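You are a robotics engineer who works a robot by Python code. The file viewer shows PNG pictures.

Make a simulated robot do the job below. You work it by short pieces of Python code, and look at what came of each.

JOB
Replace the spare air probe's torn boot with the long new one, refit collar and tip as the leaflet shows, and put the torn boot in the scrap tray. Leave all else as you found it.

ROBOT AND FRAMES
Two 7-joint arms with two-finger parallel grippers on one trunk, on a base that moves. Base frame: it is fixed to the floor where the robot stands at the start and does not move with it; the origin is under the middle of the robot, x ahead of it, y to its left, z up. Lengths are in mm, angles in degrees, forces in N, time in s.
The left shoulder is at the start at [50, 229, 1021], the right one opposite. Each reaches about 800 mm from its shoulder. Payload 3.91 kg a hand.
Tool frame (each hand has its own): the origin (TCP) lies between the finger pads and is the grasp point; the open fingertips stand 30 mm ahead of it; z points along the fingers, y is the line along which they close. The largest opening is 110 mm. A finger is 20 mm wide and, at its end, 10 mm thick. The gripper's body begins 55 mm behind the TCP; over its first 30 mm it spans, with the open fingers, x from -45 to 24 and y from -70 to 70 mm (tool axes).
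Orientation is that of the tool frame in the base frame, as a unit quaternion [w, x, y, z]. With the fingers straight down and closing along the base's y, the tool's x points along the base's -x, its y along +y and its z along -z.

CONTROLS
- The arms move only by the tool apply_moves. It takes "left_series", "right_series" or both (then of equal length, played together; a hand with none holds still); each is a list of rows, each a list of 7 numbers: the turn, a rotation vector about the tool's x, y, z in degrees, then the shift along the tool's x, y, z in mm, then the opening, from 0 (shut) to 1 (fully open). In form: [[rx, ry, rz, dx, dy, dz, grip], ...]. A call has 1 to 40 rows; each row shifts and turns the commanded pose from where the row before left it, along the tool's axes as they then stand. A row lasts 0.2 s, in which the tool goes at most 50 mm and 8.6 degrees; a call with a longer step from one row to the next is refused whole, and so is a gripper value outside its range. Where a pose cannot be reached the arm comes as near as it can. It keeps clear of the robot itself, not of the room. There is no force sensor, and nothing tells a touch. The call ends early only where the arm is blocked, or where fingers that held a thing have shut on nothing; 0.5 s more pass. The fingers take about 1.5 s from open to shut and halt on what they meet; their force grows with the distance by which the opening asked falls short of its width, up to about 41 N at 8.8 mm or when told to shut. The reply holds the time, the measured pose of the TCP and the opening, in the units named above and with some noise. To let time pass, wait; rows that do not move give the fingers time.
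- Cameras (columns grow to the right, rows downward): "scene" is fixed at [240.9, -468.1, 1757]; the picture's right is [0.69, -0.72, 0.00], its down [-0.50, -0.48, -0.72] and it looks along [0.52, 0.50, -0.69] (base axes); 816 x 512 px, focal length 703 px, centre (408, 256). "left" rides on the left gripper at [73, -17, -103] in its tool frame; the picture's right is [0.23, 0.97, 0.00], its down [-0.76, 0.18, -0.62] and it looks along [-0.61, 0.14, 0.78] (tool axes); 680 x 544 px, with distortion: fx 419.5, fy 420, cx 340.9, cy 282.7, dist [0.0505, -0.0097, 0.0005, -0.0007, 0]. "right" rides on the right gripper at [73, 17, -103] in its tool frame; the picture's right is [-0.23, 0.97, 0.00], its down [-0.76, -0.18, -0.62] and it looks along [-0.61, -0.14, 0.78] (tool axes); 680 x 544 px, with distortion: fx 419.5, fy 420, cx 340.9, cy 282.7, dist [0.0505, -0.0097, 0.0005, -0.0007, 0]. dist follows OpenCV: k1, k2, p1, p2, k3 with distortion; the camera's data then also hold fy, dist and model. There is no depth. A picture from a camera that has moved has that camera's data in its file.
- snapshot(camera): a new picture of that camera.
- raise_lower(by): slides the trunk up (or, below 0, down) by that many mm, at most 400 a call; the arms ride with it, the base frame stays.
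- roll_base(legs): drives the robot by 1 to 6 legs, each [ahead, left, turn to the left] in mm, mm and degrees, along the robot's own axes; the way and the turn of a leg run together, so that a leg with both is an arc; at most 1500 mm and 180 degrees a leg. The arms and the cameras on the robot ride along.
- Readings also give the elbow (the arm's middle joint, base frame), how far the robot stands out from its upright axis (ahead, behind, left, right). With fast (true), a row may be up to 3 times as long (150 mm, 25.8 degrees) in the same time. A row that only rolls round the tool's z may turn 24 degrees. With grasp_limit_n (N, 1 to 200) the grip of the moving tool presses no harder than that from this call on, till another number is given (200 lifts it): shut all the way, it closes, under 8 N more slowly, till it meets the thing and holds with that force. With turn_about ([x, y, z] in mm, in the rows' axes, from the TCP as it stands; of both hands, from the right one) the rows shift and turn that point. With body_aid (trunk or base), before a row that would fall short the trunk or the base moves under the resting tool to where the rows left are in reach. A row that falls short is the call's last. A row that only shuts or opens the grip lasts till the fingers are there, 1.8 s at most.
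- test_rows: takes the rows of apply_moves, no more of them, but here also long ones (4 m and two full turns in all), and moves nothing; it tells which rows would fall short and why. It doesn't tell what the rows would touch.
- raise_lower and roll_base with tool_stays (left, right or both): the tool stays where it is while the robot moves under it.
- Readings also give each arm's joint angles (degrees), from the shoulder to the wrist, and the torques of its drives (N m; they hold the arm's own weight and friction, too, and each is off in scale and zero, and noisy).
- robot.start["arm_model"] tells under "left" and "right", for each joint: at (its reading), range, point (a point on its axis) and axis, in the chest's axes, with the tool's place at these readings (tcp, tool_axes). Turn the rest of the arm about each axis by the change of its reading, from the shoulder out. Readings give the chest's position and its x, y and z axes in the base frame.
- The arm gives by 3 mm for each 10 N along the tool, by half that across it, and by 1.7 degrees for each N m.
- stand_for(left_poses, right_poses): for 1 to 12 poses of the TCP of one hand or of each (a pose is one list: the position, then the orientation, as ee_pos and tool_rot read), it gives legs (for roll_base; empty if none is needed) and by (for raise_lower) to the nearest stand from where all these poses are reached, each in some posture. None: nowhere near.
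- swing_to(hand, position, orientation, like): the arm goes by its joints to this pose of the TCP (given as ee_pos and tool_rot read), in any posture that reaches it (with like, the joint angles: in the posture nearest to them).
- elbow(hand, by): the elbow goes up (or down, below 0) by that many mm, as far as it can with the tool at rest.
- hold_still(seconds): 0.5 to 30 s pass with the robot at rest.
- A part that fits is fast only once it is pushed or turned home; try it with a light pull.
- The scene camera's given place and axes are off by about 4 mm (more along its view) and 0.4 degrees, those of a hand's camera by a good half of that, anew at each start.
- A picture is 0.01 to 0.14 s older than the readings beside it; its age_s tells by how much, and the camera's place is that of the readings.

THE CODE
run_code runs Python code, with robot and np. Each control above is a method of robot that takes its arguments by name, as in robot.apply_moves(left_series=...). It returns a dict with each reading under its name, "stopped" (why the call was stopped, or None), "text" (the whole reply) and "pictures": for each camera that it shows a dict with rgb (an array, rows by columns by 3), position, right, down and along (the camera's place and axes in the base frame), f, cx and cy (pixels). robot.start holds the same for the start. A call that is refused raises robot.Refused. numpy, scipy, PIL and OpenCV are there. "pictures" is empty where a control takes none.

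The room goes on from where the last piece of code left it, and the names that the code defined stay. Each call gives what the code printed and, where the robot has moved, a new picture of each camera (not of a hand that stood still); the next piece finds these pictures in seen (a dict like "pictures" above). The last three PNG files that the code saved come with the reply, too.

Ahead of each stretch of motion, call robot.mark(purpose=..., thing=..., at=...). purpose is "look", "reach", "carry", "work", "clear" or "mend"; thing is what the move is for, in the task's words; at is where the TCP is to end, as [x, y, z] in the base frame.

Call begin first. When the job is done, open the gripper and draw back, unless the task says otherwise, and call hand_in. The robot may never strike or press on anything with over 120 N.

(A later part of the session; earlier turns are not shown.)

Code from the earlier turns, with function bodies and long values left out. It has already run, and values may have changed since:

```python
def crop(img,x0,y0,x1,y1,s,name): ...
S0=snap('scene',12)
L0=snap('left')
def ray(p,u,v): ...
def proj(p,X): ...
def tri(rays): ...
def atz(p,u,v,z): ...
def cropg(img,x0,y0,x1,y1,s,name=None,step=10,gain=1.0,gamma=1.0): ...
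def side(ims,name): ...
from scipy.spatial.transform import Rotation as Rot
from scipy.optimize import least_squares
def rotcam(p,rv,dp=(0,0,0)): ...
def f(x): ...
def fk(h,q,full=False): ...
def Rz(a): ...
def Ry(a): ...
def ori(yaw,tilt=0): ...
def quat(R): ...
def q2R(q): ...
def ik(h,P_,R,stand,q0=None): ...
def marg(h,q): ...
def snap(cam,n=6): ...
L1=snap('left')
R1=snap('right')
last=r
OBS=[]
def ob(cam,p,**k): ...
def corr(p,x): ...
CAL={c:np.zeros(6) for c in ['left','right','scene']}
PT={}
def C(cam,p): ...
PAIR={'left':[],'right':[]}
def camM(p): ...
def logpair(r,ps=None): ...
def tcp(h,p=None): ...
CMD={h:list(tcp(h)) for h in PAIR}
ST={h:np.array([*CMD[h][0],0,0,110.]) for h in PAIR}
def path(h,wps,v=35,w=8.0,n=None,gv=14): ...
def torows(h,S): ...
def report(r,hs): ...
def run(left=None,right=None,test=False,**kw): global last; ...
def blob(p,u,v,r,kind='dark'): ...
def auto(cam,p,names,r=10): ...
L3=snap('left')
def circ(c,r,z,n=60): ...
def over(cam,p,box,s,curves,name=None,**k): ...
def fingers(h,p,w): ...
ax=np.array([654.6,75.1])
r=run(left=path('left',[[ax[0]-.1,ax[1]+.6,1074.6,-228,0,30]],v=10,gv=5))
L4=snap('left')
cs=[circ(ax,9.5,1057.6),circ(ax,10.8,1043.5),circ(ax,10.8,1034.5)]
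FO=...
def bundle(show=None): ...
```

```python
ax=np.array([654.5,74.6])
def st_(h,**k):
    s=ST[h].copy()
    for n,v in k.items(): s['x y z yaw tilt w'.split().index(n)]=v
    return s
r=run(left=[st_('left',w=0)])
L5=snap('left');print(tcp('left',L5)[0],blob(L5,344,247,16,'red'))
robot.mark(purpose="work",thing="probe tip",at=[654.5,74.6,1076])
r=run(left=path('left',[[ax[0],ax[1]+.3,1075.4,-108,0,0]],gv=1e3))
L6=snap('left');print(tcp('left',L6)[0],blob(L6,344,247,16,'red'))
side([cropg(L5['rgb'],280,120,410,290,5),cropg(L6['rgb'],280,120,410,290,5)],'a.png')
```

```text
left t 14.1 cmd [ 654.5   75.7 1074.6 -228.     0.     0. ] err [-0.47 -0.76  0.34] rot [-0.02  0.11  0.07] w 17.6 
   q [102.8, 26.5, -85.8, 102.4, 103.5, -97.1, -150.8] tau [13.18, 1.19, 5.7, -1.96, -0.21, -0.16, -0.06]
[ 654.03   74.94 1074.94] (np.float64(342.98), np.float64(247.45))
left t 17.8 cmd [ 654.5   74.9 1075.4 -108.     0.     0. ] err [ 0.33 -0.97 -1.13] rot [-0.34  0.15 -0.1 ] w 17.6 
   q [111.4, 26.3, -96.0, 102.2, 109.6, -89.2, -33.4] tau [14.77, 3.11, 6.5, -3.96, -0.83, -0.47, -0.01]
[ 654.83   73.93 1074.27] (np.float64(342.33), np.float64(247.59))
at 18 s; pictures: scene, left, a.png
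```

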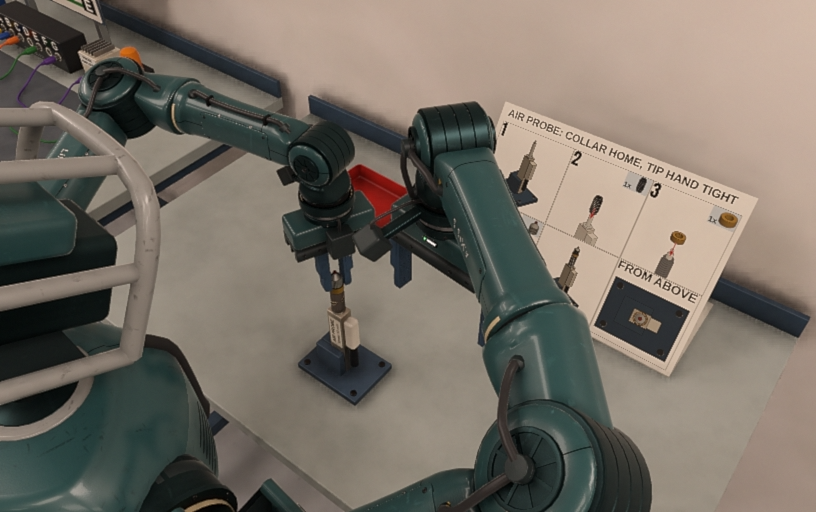

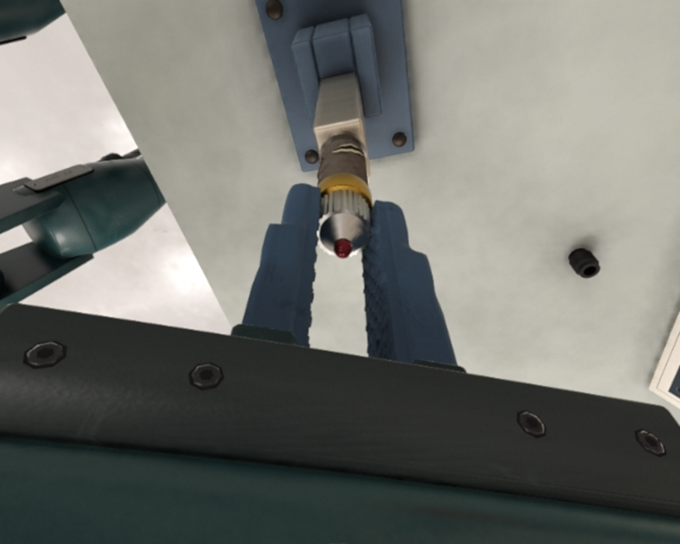

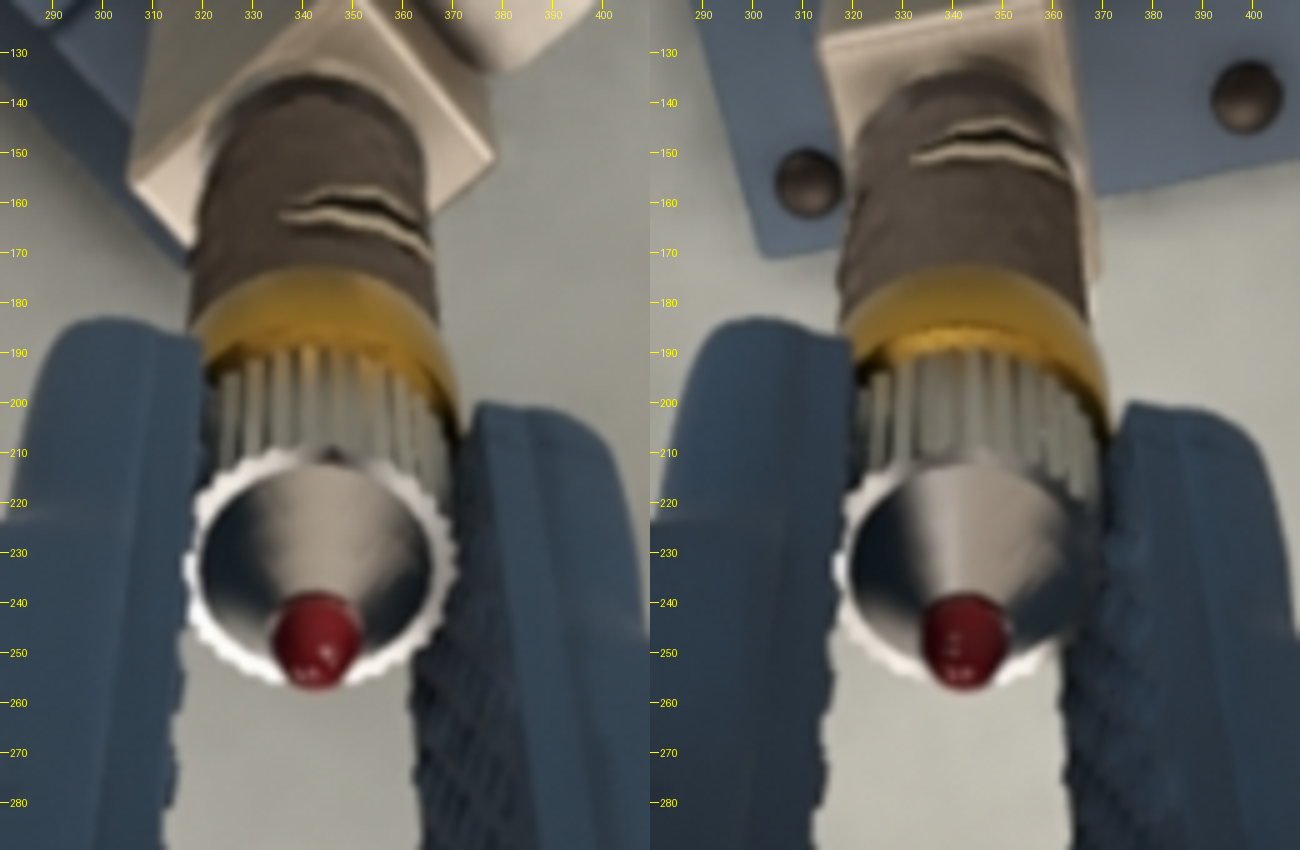

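```python
print([l for l in r['text'].split('\n') if 'allow' in l])
Sx=path('left',[[ax[0],ax[1]+.2,1077.2,88,0,0]],gv=1e3)
run(left=Sx,test=True)
r=run(left=Sx)
L7=snap('left');print(tcp('left',L7)[0],blob(L7,344,247,16,'red'))
S7=snap('scene')
side([cropg(L6['rgb'],280,120,410,290,5),cropg(L7['rgb'],280,120,410,290,5)],'a.png')
side([cropg(S0['rgb'],315,252,365,332,12),cropg(S7['rgb'],315,252,365,332,12)],'b.png')
```

```text
["left joints allow a turn about the tool's z of: [140.0, -240.0]"]
27 rows: every row is in reach
left t 23.6 cmd [ 654.5   74.8 1077.2   88.     0.     0. ] err [ 0.26 -0.08 -0.73] rot [0.22 0.13 0.01] w 17.6 
   q [132.9, 19.3, -122.2, 102.2, 128.4, -71.0, 152.3] tau [15.81, 1.23, 6.68, -5.14, 0.43, 0.39, 0.02]
[ 654.76   74.72 1076.47] (np.float64(342.89), np.float64(247.19))
at 24 s; pictures: scene, left, a.png, b.png
```

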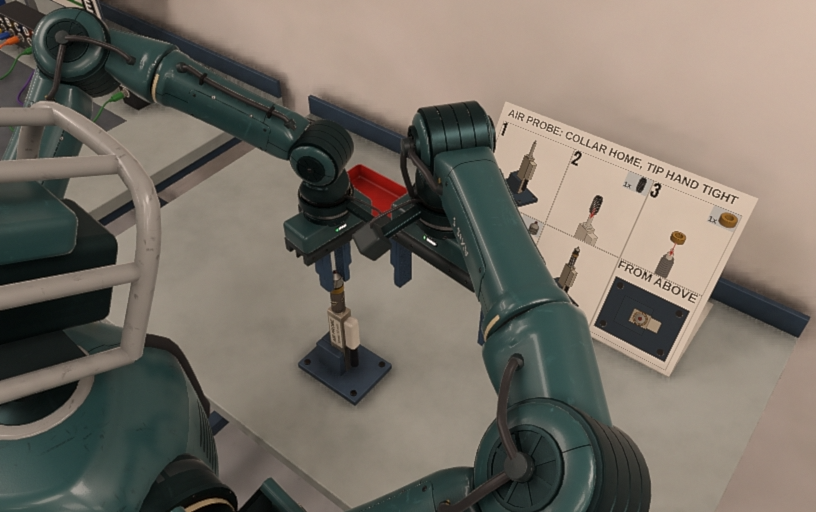

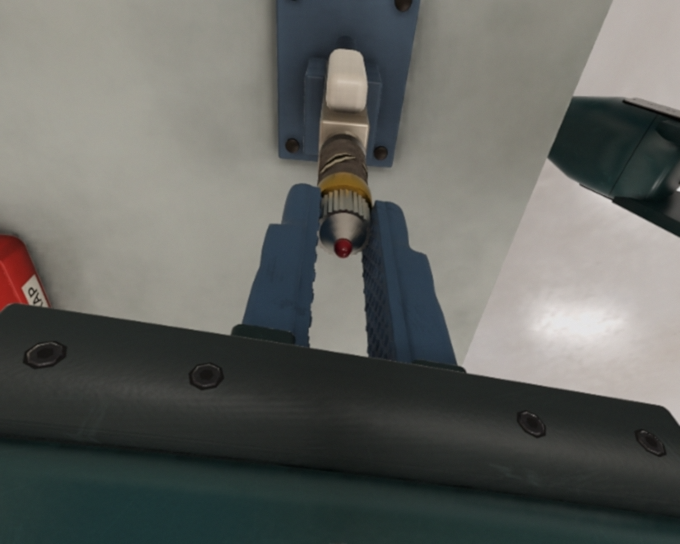

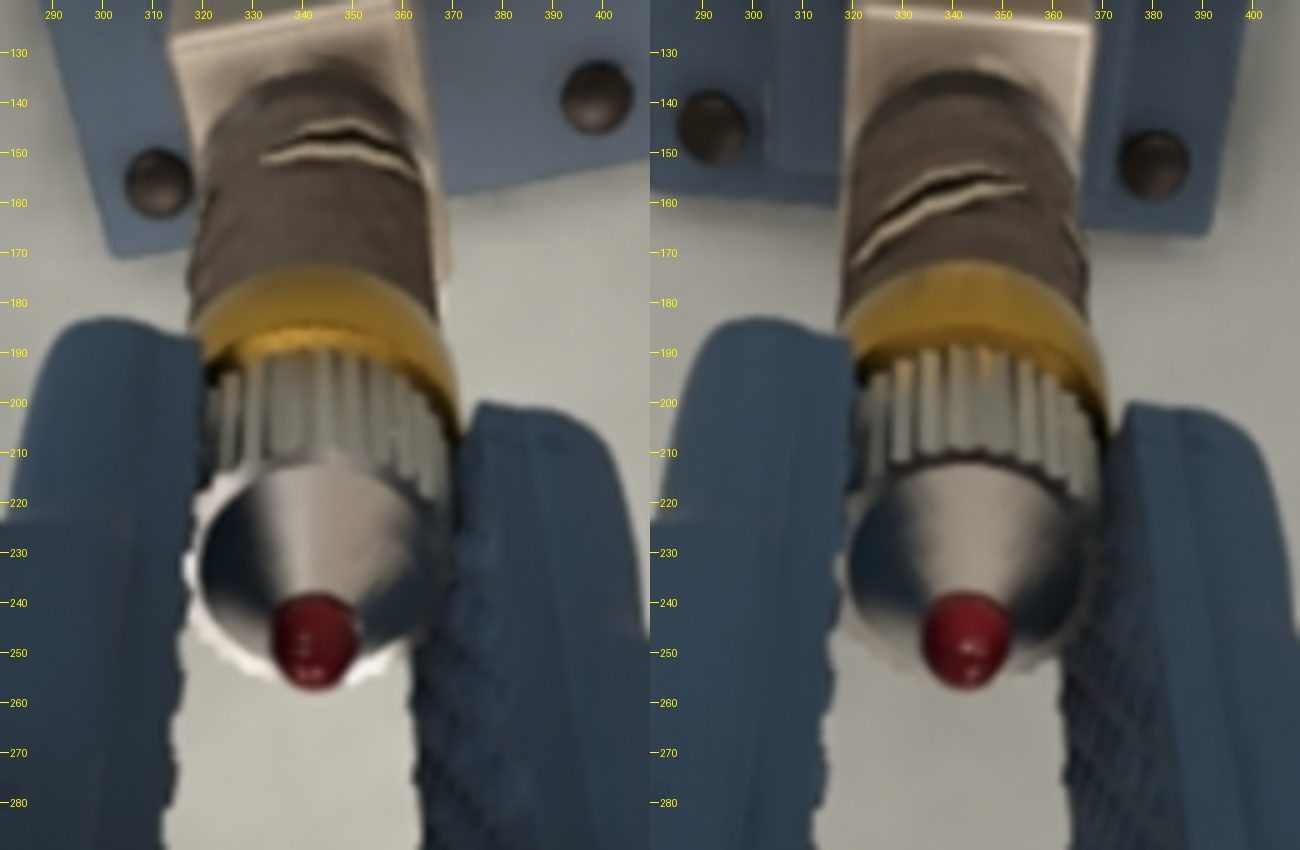

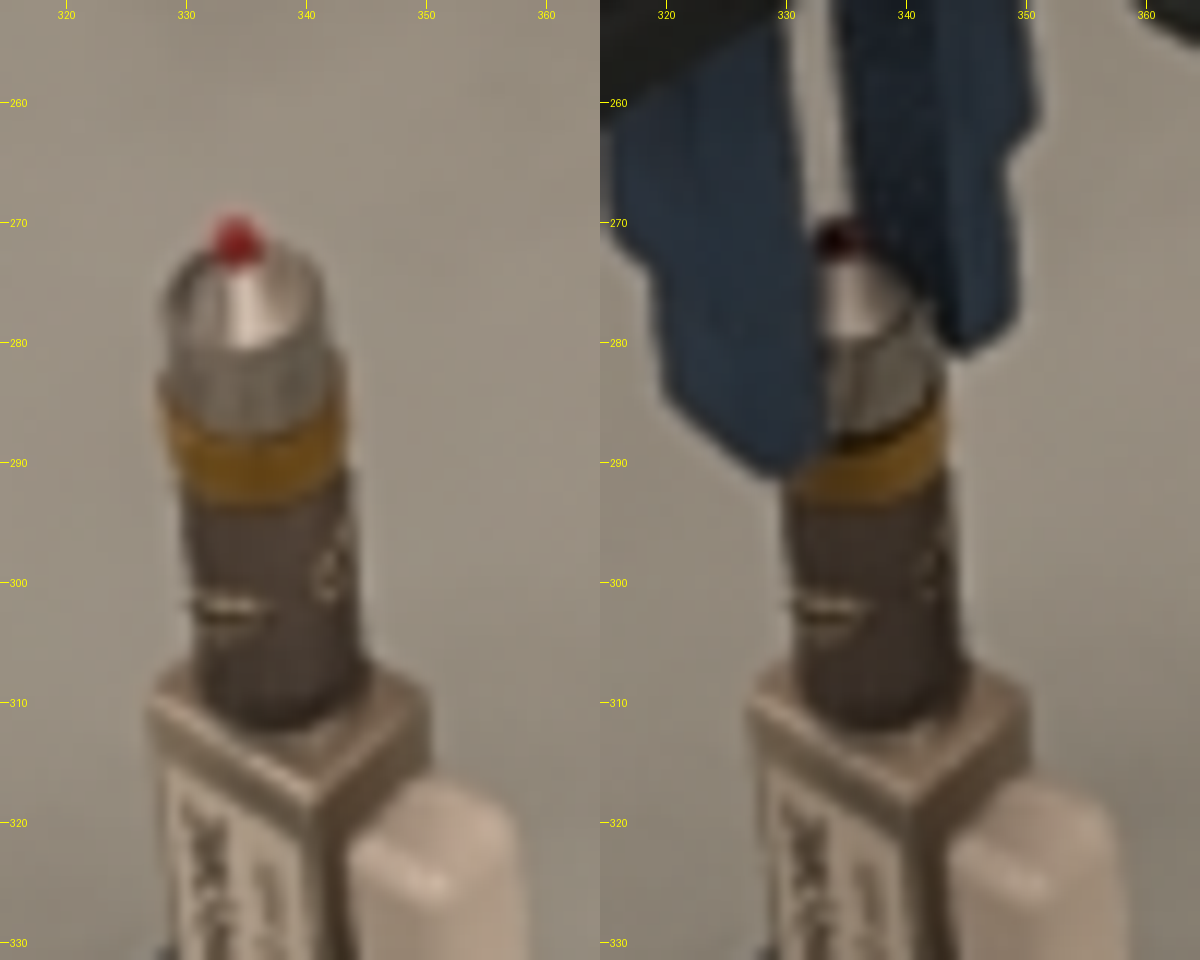

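```python
r=run(left=[st_('left',z=1078.5),st_('left',z=1079.8)])
L8=snap('left');print(tcp('left',L8)[0],blob(L8,344,247,16,'red'))
S8=snap('scene')
side([cropg(L7['rgb'],280,120,410,290,5),cropg(L8['rgb'],280,120,410,290,5)],'a.png')
side([cropg(S7['rgb'],315,252,365,332,10),cropg(S8['rgb'],315,252,365,332,10)],'b.png')
```

```text
left t 24.2 cmd [ 654.5   74.8 1079.8   88.     0.     0. ] err [ 0.37  0.03 -3.29] rot [0.21 0.18 0.02] w 17.6 
   q [133.0, 19.3, -122.1, 102.2, 128.4, -71.0, 152.3] tau [18.46, 2.91, 8.84, -6.42, 0.34, 0.06, -0.02]
[ 654.87   74.83 1076.51] (np.float64(342.91), np.float64(247.19))
at 24 s; pictures: scene, a.png, b.png
```

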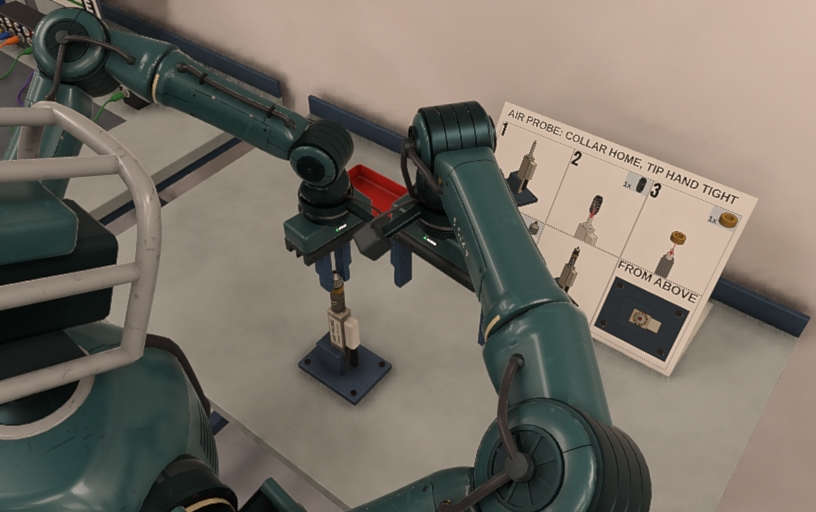

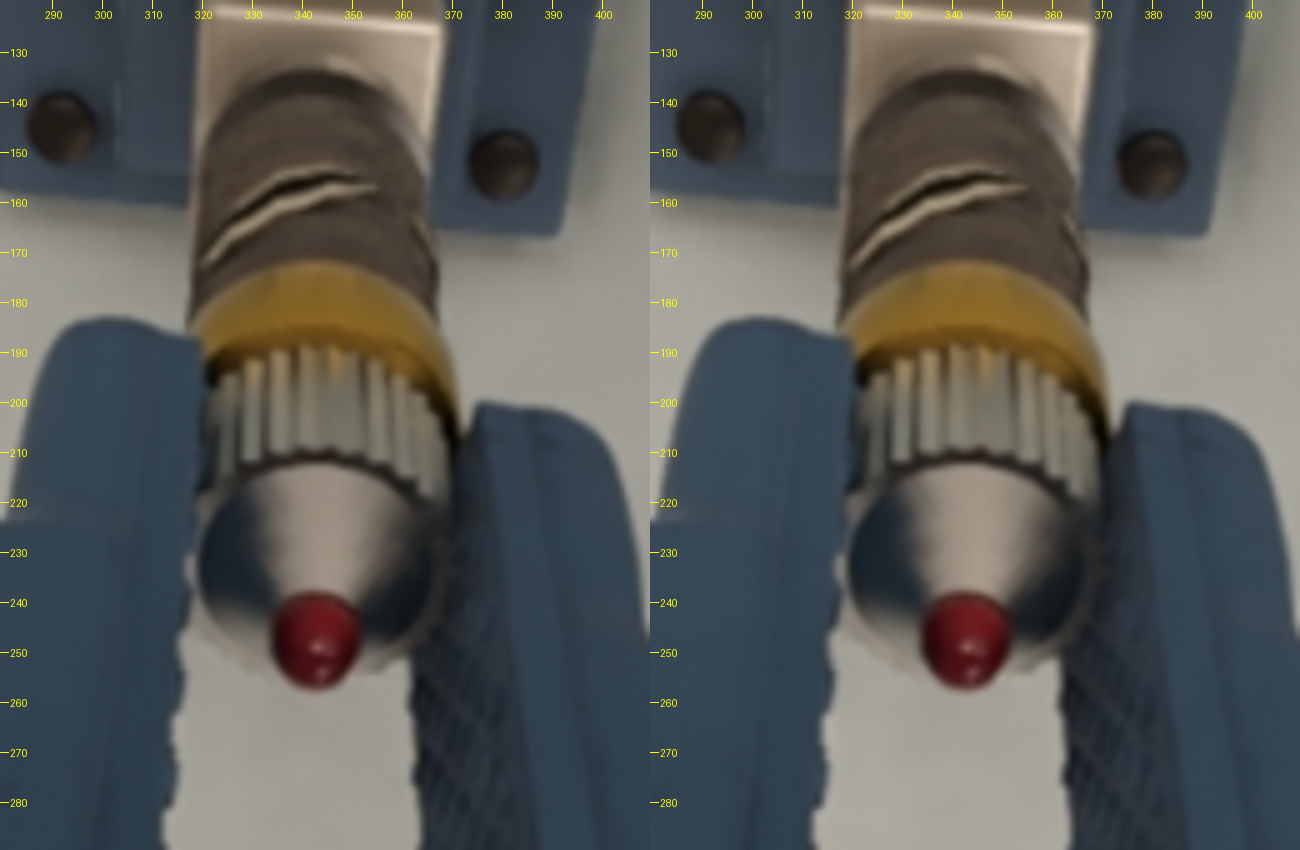

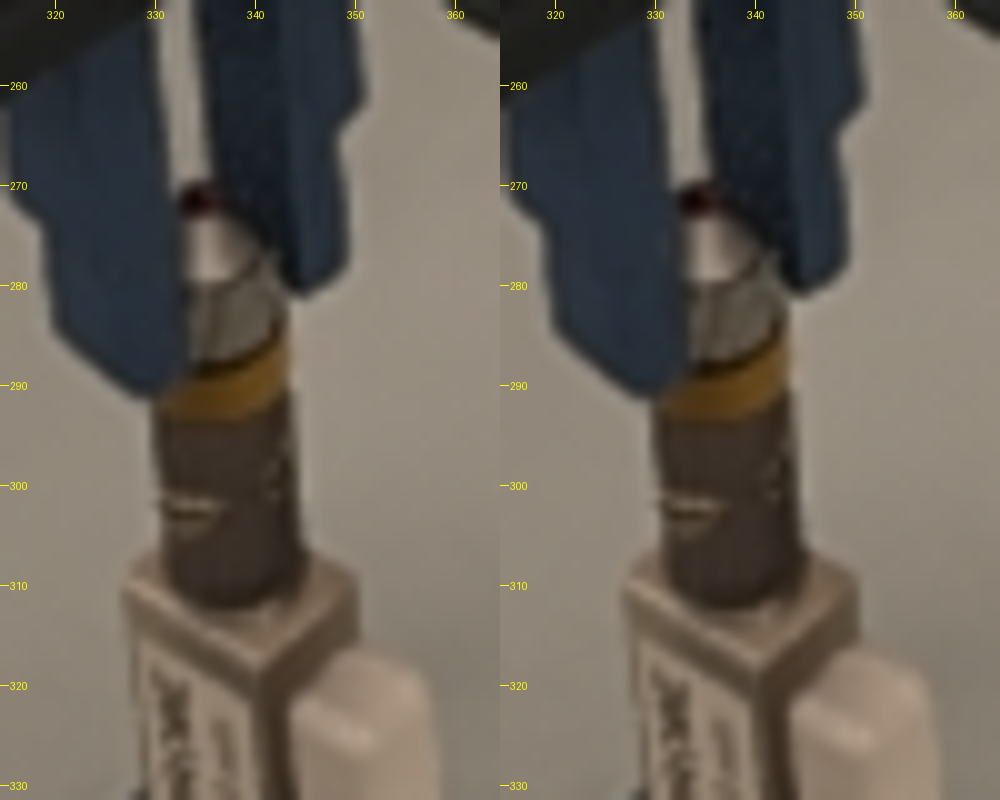

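```python
def roll(h,yaw,w=20,pre=None):
    s0=ST[h].copy()
    if pre is not None: ST[h]=np.array(pre[-1])
    Sx=path(h,[st_(h,yaw=yaw)],w=w);Sx[:,[0,1,2,4,5]]=ST[h][[0,1,2,4,5]]
    ST[h]=s0
    return Sx if pre is None else np.vstack([pre,Sx])
Sx=roll('left',-228,21,pre=[st_('left',z=1076.2),st_('left',z=1076.2,w=30)])
r=run(left=Sx)
p=snap('left');print(tcp('left',p)[0],blob(p,344,247,16,'red'))
bb=blob(p,344,247,16,'red')
assert abs(bb[0]-343)<5 and abs(bb[1]-247.4)<4 and not r['stopped']
r=run(left=roll('left',-108,14,pre=[st_('left',w=0),st_('left',w=0,z=1078.8)]))
L9=snap('left');print(tcp('left',L9)[0],blob(L9,344,247,16,'red'))
side([cropg(L6['rgb'],280,120,410,290,5),cropg(L9['rgb'],280,120,410,290,5)],'a.png')
```

```text
left t 28.6 cmd [ 654.5   74.8 1076.2 -228.     0.    30. ] err [0.12 0.25 2.85] rot [ 0.06  0.16 -0.21] w 29.9 
   q [102.6, 26.1, -85.1, 101.8, 103.4, -97.9, -151.2] tau [12.99, 0.33, 5.98, -1.48, -0.06, -0.08, -0.04]
[ 654.62   75.05 1079.05] (np.float64(343.68), np.float64(247.52))
left t 31.9 cmd [ 654.5   74.8 1078.8 -108.     0.     0. ] err [ 0.69 -0.2  -0.61] rot [0.05 0.15 0.15] w 17.6 
   q [111.3, 26.2, -95.3, 102.0, 109.5, -90.3, -33.0] tau [17.14, 0.97, 7.7, -3.21, -0.27, -0.12, 0.01]
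[ 655.19   74.6  1078.19] (np.float64(341.44), np.float64(247.27))
at 32 s; pictures: scene, left, a.png
```

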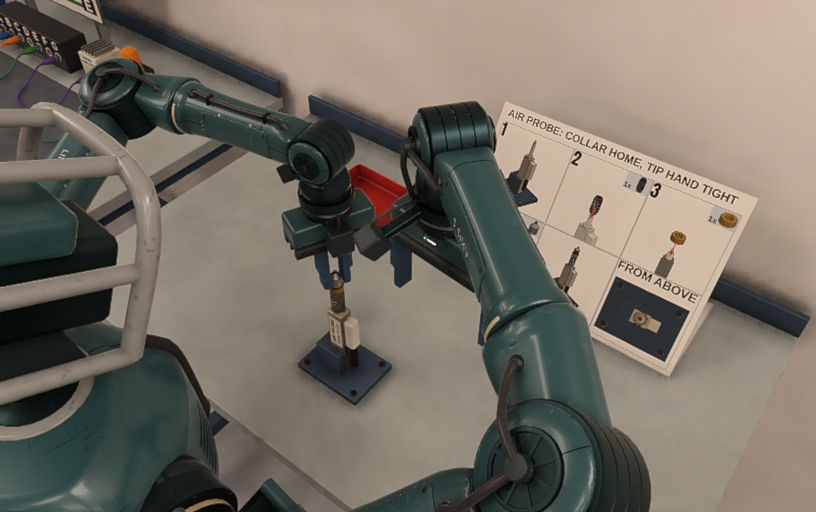

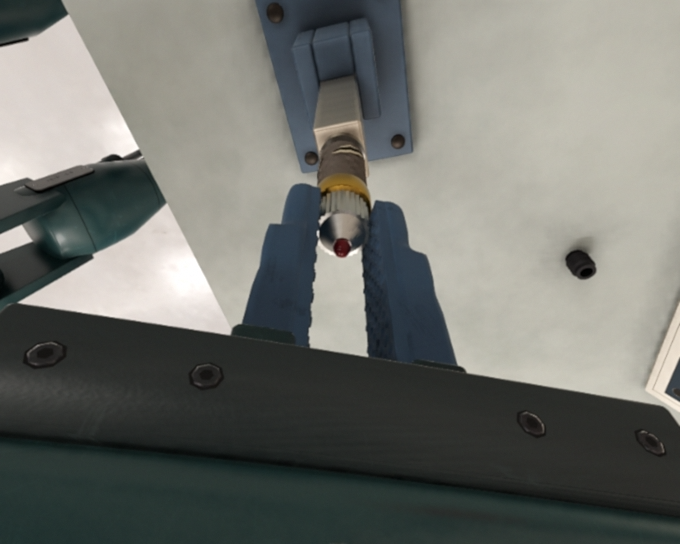

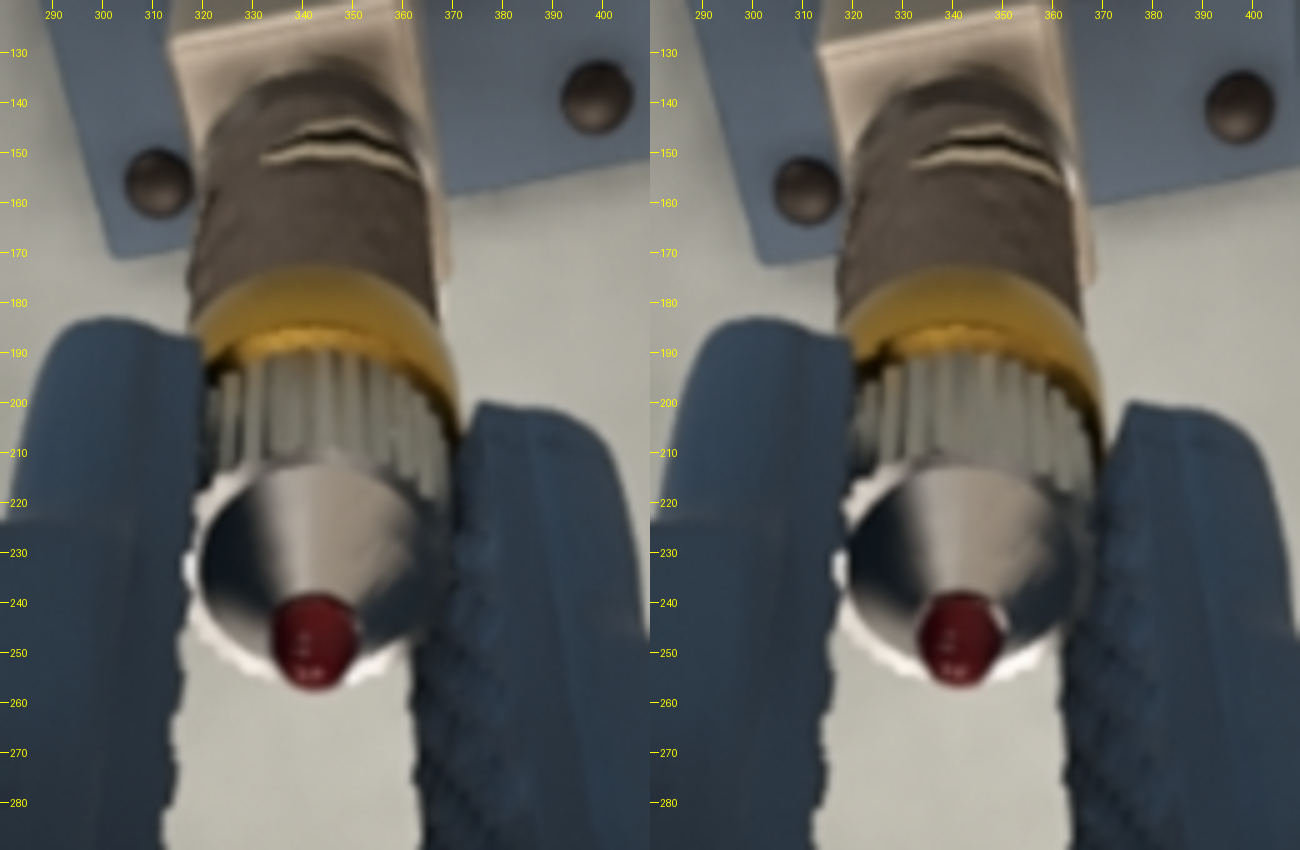

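```python
print(r['text'])
for a,b in PAIR['left']: print(a)
for q in [[102.8, 26.5, -85.8, 102.4, 103.5, -97.1, -150.9],[111.4, 26.3, -96.0, 102.2, 109.6, -89.2, -33.4],[132.9, 19.3, -122.2, 102.2, 128.4, -71.0, 152.3],[102.6, 26.1, -85.1, 101.8, 103.4, -97.9, -151.2],[111.3, 26.2, -95.3, 102.0, 109.5, -90.3, -33.0]]:
    print(fk('left',q)[0],fk('left',q)[1][:,2])
S9=snap('scene',12)
side([cropg(s['rgb'],318,258,354,320,13,step=5,gamma=.7) for s in (S0,S7,S9)],'b.png')
side([cropg(L4['rgb'],280,120,410,290,5),cropg(p['rgb'],280,120,410,290,5)],'a.png')
```

```text
time_s: 31.9
left_ee_pos: [655.3, 73.9, 1079.5]
left_tool_rot: [0.001, 0.808, 0.589, 0.0]
left_gripper_width: 17.6
left_joint angles: [111.3, 26.2, -95.3, 102.0, 109.5, -90.3, -33.0]
left_joint torques: [17.14, 0.97, 7.7, -3.21, -0.27, -0.12, 0.01]
left_elbow: [558.6, 361.1, 1261.8]
right_ee_pos: [629.1, -144.7, 1212.9]
right_tool_rot: [0.001, -0.001, 1.0, 0.0]
right_gripper_width: 109.9
right_joint angles: [142.8, 36.4, -111.8, 99.9, -47.8, 95.7, -122.6]
right_joint torques: [10.39, -2.51, 4.9, -2.39, -0.08, 0.06, 0.12]
right_elbow: [455.0, -385.0, 1359.1]
left joints allow a turn about the tool's z of: [140.0, -240.0]
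trunk travel left (down, up): [-378.0, 125.0]
robot x, y, heading: [240.6, 13.0, 0.2]
stands out: [475.0, 295.0, 405.0, 468.0]
chest position: [241.0, 10.6, 1158.1]
chest axes: [[1.0, 0.0017, -0.0005], [-0.0017, 1.0, 0.0], [0.0005, 0.0, 1.0]]
[  1.33  -5.5  127.22]
[  0.19  -6.62 126.8 ]
[  2.08  -4.51 125.82]
[  0.42  -5.52 128.18]
[  0.48  -5.6  127.76]
[  0.47  -5.61 127.78]
[  1.18  -4.44 126.62]
[ -0.22  -4.76 128.22]
[ -0.3   -4.81 128.3 ]
[  0.83  -6.52 126.19]
[  0.83  -3.9  126.63]
[413.72  64.05 -83.54] [-0. -0. -1.]
[414.42  62.6  -82.83] [-0.   -0.01 -1.  ]
[413.7   64.43 -82.49] [-0.    0.01 -1.  ]
[414.85  63.07 -80.63] [-0.  0. -1.]
[414.14  63.5  -79.56] [-0.  0. -1.]
at 32 s; pictures: b.png, a.png
```

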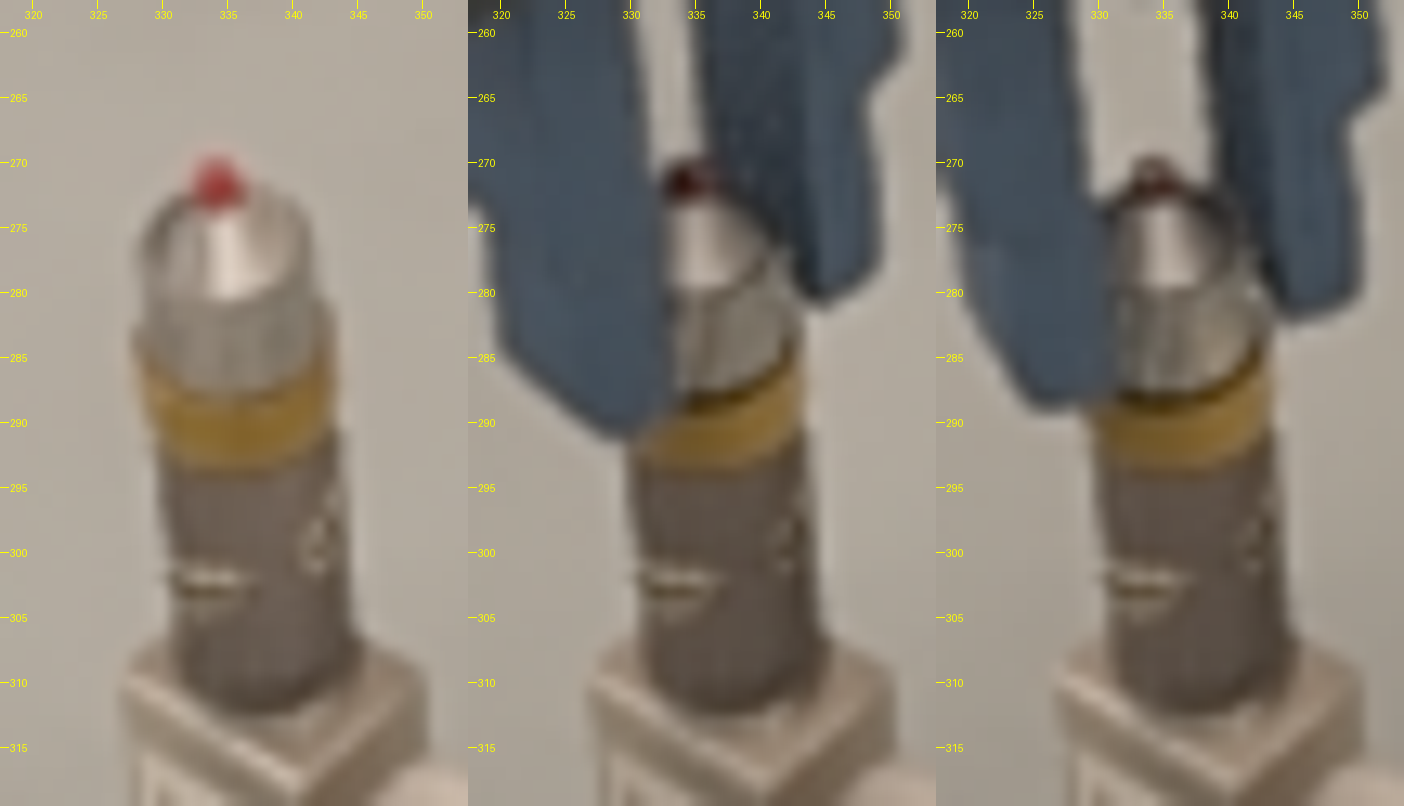

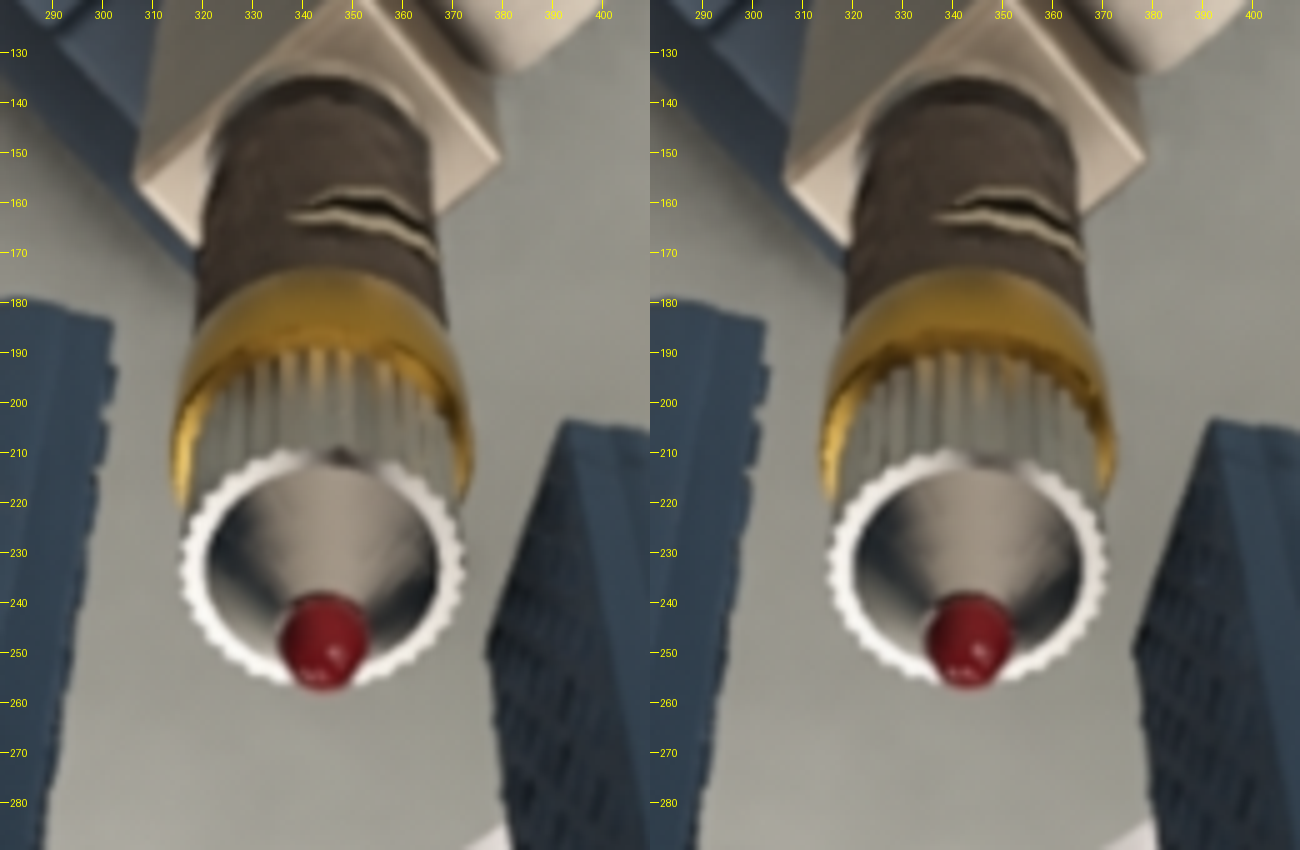

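```python
def jac(h,q):
    q=np.array(q,float);p0,R0_,pts0=fk(h,q,True);J=[];Je=[];Jw=[];Jr=[]
    for i in range(7):
        d=q.copy();d[i]+=.01;p1,R1_,pts1=fk(h,d,True);k=1/np.radians(.01)/1000
        J.append((p1+R1_[:,2]*25-p0-R0_[:,2]*25)*k);Je.append((pts1[3]-pts0[3])*k);Jw.append((pts1[5]-pts0[5])*k)
    return np.array(J),np.array(Je),np.array(Jw)
FREE={'left':[(robot.start['left_joint angles'],robot.start['left_joint torques']),([159.9,43.0,-119.2,113.2,142.1,-95.0,59.3],[7.14,-2.55,3.51,-4.78,0.04,-0.05,-0.06]),
([127.6,31.3,-93.9,100.4,124.9,-99.4,-39.1],[11.53,-0.23,4.92,-3.22,0.02,-0.07,-0.05]),([106.3,25.7,-84.2,99.7,106.9,-99.8,-151.7],[13.34,0.98,5.97,-1.38,0.0,-0.04,-0.02]),
([102.8,26.5,-85.8,102.4,103.5,-97.1,-150.9],[13.25,0.68,5.71,-1.33,-0.04,0.07,-0.02]),([102.6,26.1,-85.1,101.8,103.4,-97.9,-151.2],[12.99,0.33,5.98,-1.48,-0.06,-0.08,-0.04])],
'right':[(robot.start['right_joint angles'],robot.start['right_joint torques']),([142.7,36.5,-111.9,100.1,-47.9,95.6,-122.6],[10.5,-2.35,4.95,-2.44,-0.09,0.09,0.08])]}
def gfit(h):
    A=[];b=[]
    for q,t in FREE[h]:
        J,Je,Jw=jac(h,q);A.append(np.c_[Je[:,2],Jw[:,2],np.eye(7)]);b.append(t)
    A=np.vstack(A+[np.c_[np.zeros((7,2)),np.eye(7)*.7]]);b=np.concatenate(b+[np.zeros(7)])
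    x=np.linalg.lstsq(A,b,rcond=None)[0];return x,np.std(A@x-b)
def force(h,q,t):
    x,_=gfit(h);J,Je,Jw=jac(h,q);res=np.array(t)-np.c_[Je[:,2],Jw[:,2],np.eye(7)]@x
    W=1/np.array([.4,.4,.3,.3,.08,.08,.05]);return np.linalg.lstsq(J*W[:,None],res*W,rcond=None)[0]
print(gfit('left'))
for q,t in [([111.4,26.3,-96.0,102.2,109.6,-89.2,-33.4],[14.77,3.11,6.5,-3.96,-0.83,-0.47,-0.01]),([132.9,19.3,-122.2,102.2,128.4,-71.0,152.3],[15.81,1.23,6.68,-5.14,0.43,0.39,0.02]),([133.0,19.3,-122.1,102.2,128.4,-71.0,152.3],[18.46,2.91,8.84,-6.42,0.34,0.06,-0.02]),(r['left_joint angles'],r['left_joint torques'])]+FREE['left']:
    print(force('left',q,t))
def report(r,hs):
    if r.get('stopped'): print('STOPPED',r['stopped'])
    for h in hs:
        p,R=tcp(h)
        print(h,'t',r['time_s'],'cmd',ST[h],'errcam',p-CMD[h][0],'erree',r[h+'_ee_pos']-CMD[h][0],'rot',Rot.from_matrix(R@CMD[h][1].T).as_rotvec(degrees=True),'w',r[h+'_gripper_width'],'\n   q',r[h+'_joint angles'],'tau',r[h+'_joint torques'],'F',force(h,r[h+'_joint angles'],r[h+'_joint torques']))
def F(h): return force(h,last[h+'_joint angles'],last[h+'_joint torques'])
def free(h): FREE[h].append((last[h+'_joint angles'],last[h+'_joint torques']))
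```

```text
(array([21.72, 19.16,  0.21,  0.4 , -0.33, -0.05, -0.  , -0.03, -0.03]), np.float64(0.1390036275876266))
[3.44 3.23 4.67]
[-0.82 -2.48  8.61]
[-1.26 -1.08 17.53]
[1.11 0.75 8.65]
[-0.07 -0.17 -0.45]
[-0.16  0.03  0.65]
[-0.17  0.12  0.16]
[-0.08  0.13  0.39]
[ 0.3  -0.31 -0.57]
[ 0.2   0.19 -0.29]
at 32 s; pictures: none, as the robot has not moved
```

```python
for yw in (-10,88):
    r=run(left=roll('left',yw,16))
    if F('left')[2]<2.5 or r['stopped']: break
L10=snap('left');S10=snap('scene',12);print(blob(L10,344,247,16,'red'))
side([cropg(s['rgb'],318,258,354,320,13,step=5,gamma=.7) for s in (S7,S9,S10)],'b.png')
side([cropg(L7['rgb'],280,120,410,290,5),cropg(L10['rgb'],280,120,410,290,5)],'a.png')
```

```text
left t 33.8 cmd [ 654.5   74.8 1078.8  -10.     0.     0. ] errcam [ 0.71 -0.15 -0.72] erree [ 0.3 -0.3 -0.4] rot [-0.18  0.06  0.1 ] w 17.6 
   q [121.1, 24.5, -107.2, 102.1, 117.1, -81.4, 61.3] tau [15.56, 1.33, 6.82, -3.84, -0.22, 0.11, 0.0] F [ 1.19 -0.15  6.2 ]
left t 35.8 cmd [ 654.5   74.8 1078.8   88.     0.     0. ] errcam [ 0.65 -0.08 -0.1 ] erree [ 0.4 -0.4 -0.1] rot [-0.29 -0.04  0.27] w 17.6 
   q [133.0, 19.5, -121.8, 102.1, 128.5, -70.9, 152.4] tau [14.0, 1.74, 5.72, -5.17, -0.09, -0.22, -0.09] F [0.16 0.91 6.16]
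(np.float64(341.99), np.float64(246.7))
at 36 s; pictures: scene, left, b.png, a.png
```

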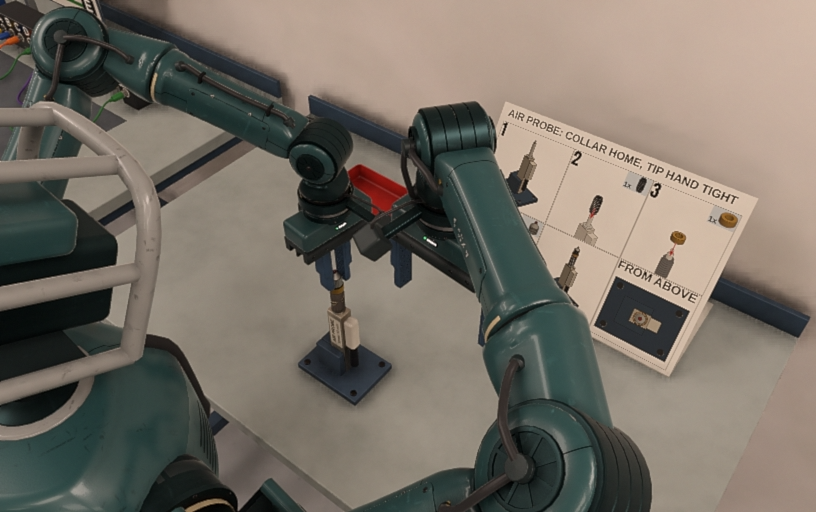

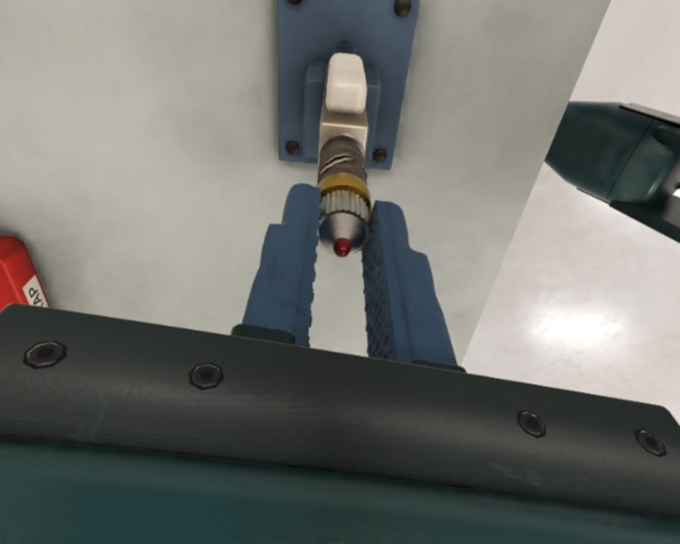

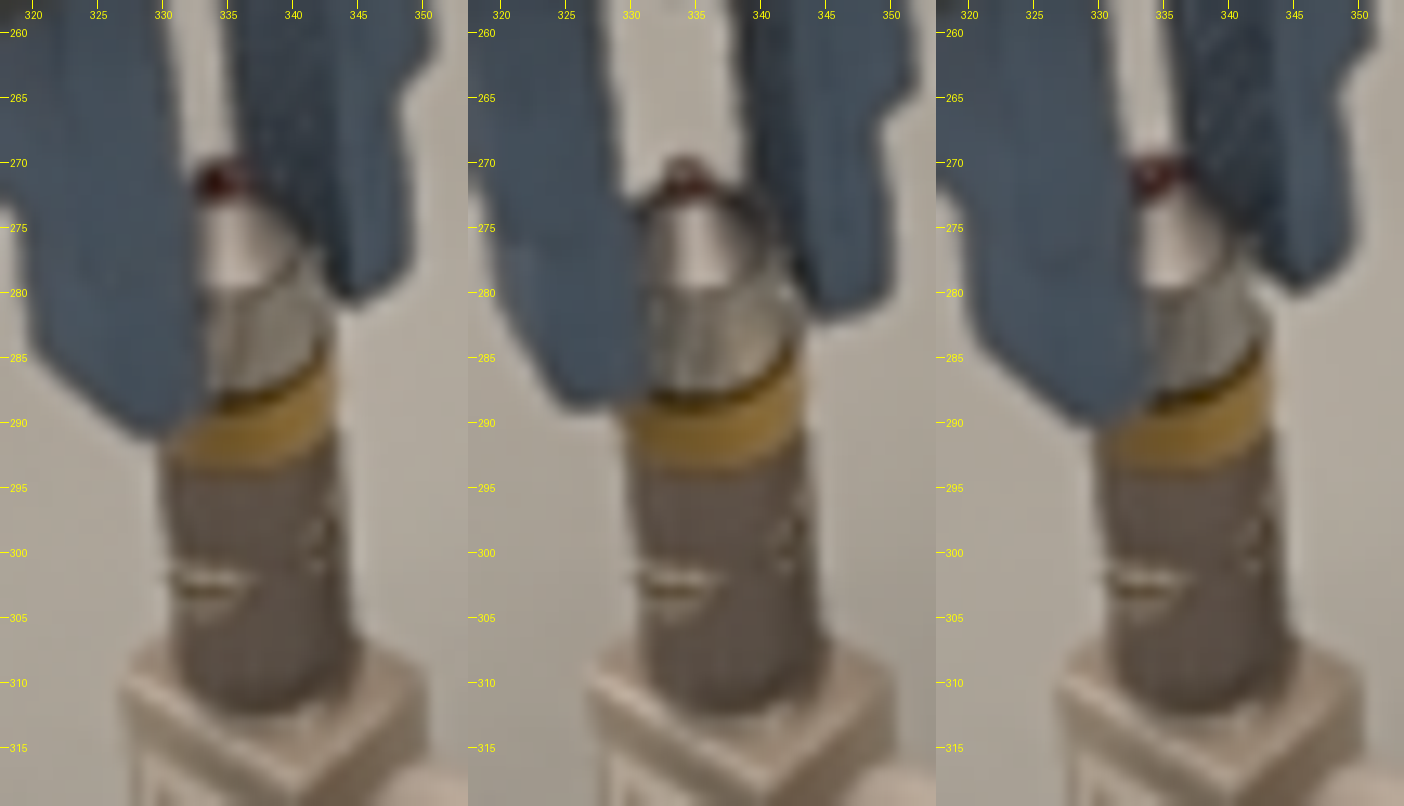

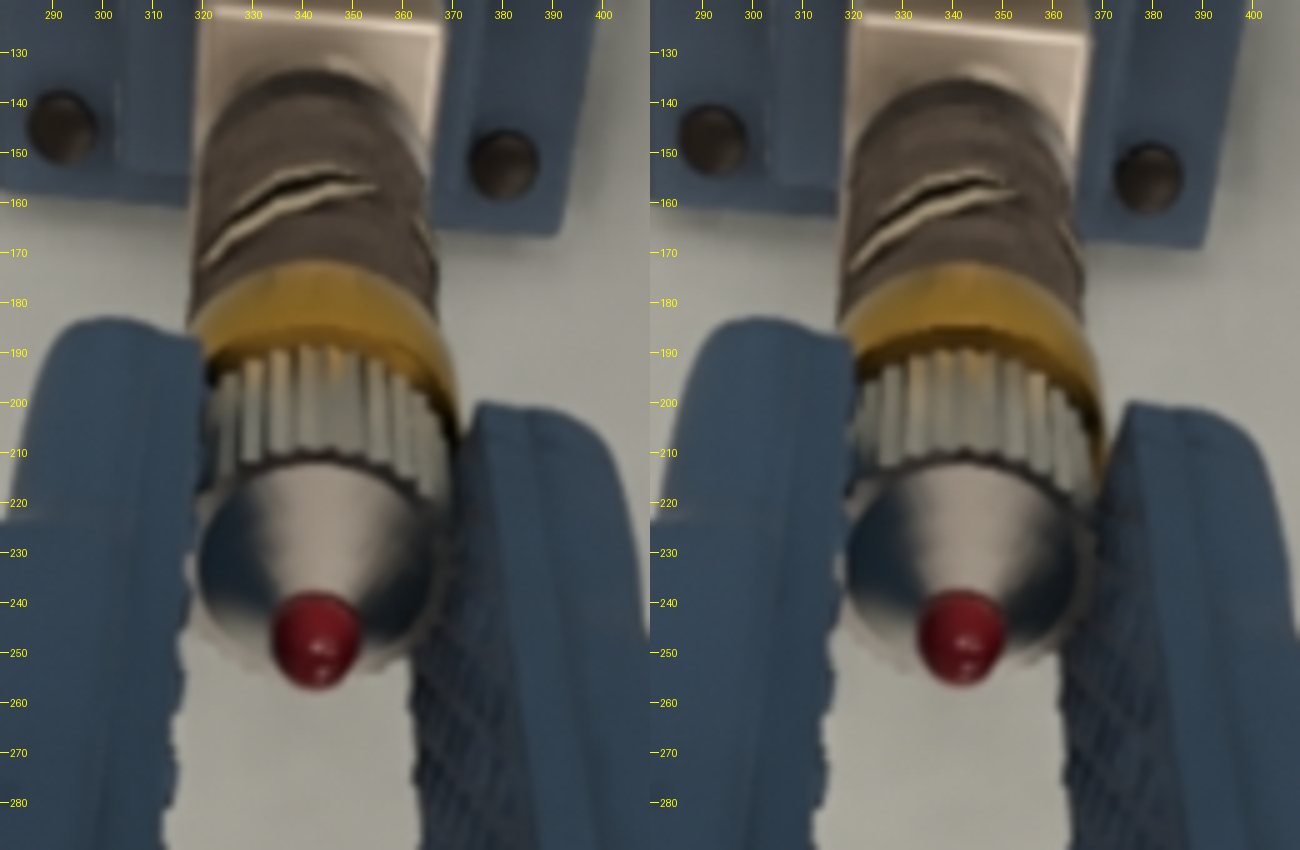

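```python
r=run(left=[st_('left',z=1080),st_('left',z=1081.2)])
L11=snap('left');S11=snap('scene',12);print(blob(L11,344,247,16,'red'))
side([cropg(s['rgb'],318,258,354,320,13,step=5,gamma=.7) for s in (S10,S11)],'b.png')
```

```text
left t 36.4 cmd [ 654.5   74.8 1081.2   88.     0.     0. ] errcam [ 0.64 -0.04 -2.55] erree [ 0.5 -0.4 -2.5] rot [-0.26  0.03  0.18] w 17.6 
   q [133.0, 19.5, -121.8, 102.1, 128.5, -71.0, 152.3] tau [17.13, 3.16, 7.28, -6.48, -0.14, -0.37, -0.07] F [ 0.07  1.79 14.38]
(np.float64(341.92), np.float64(246.75))
at 36 s; pictures: scene, b.png
```

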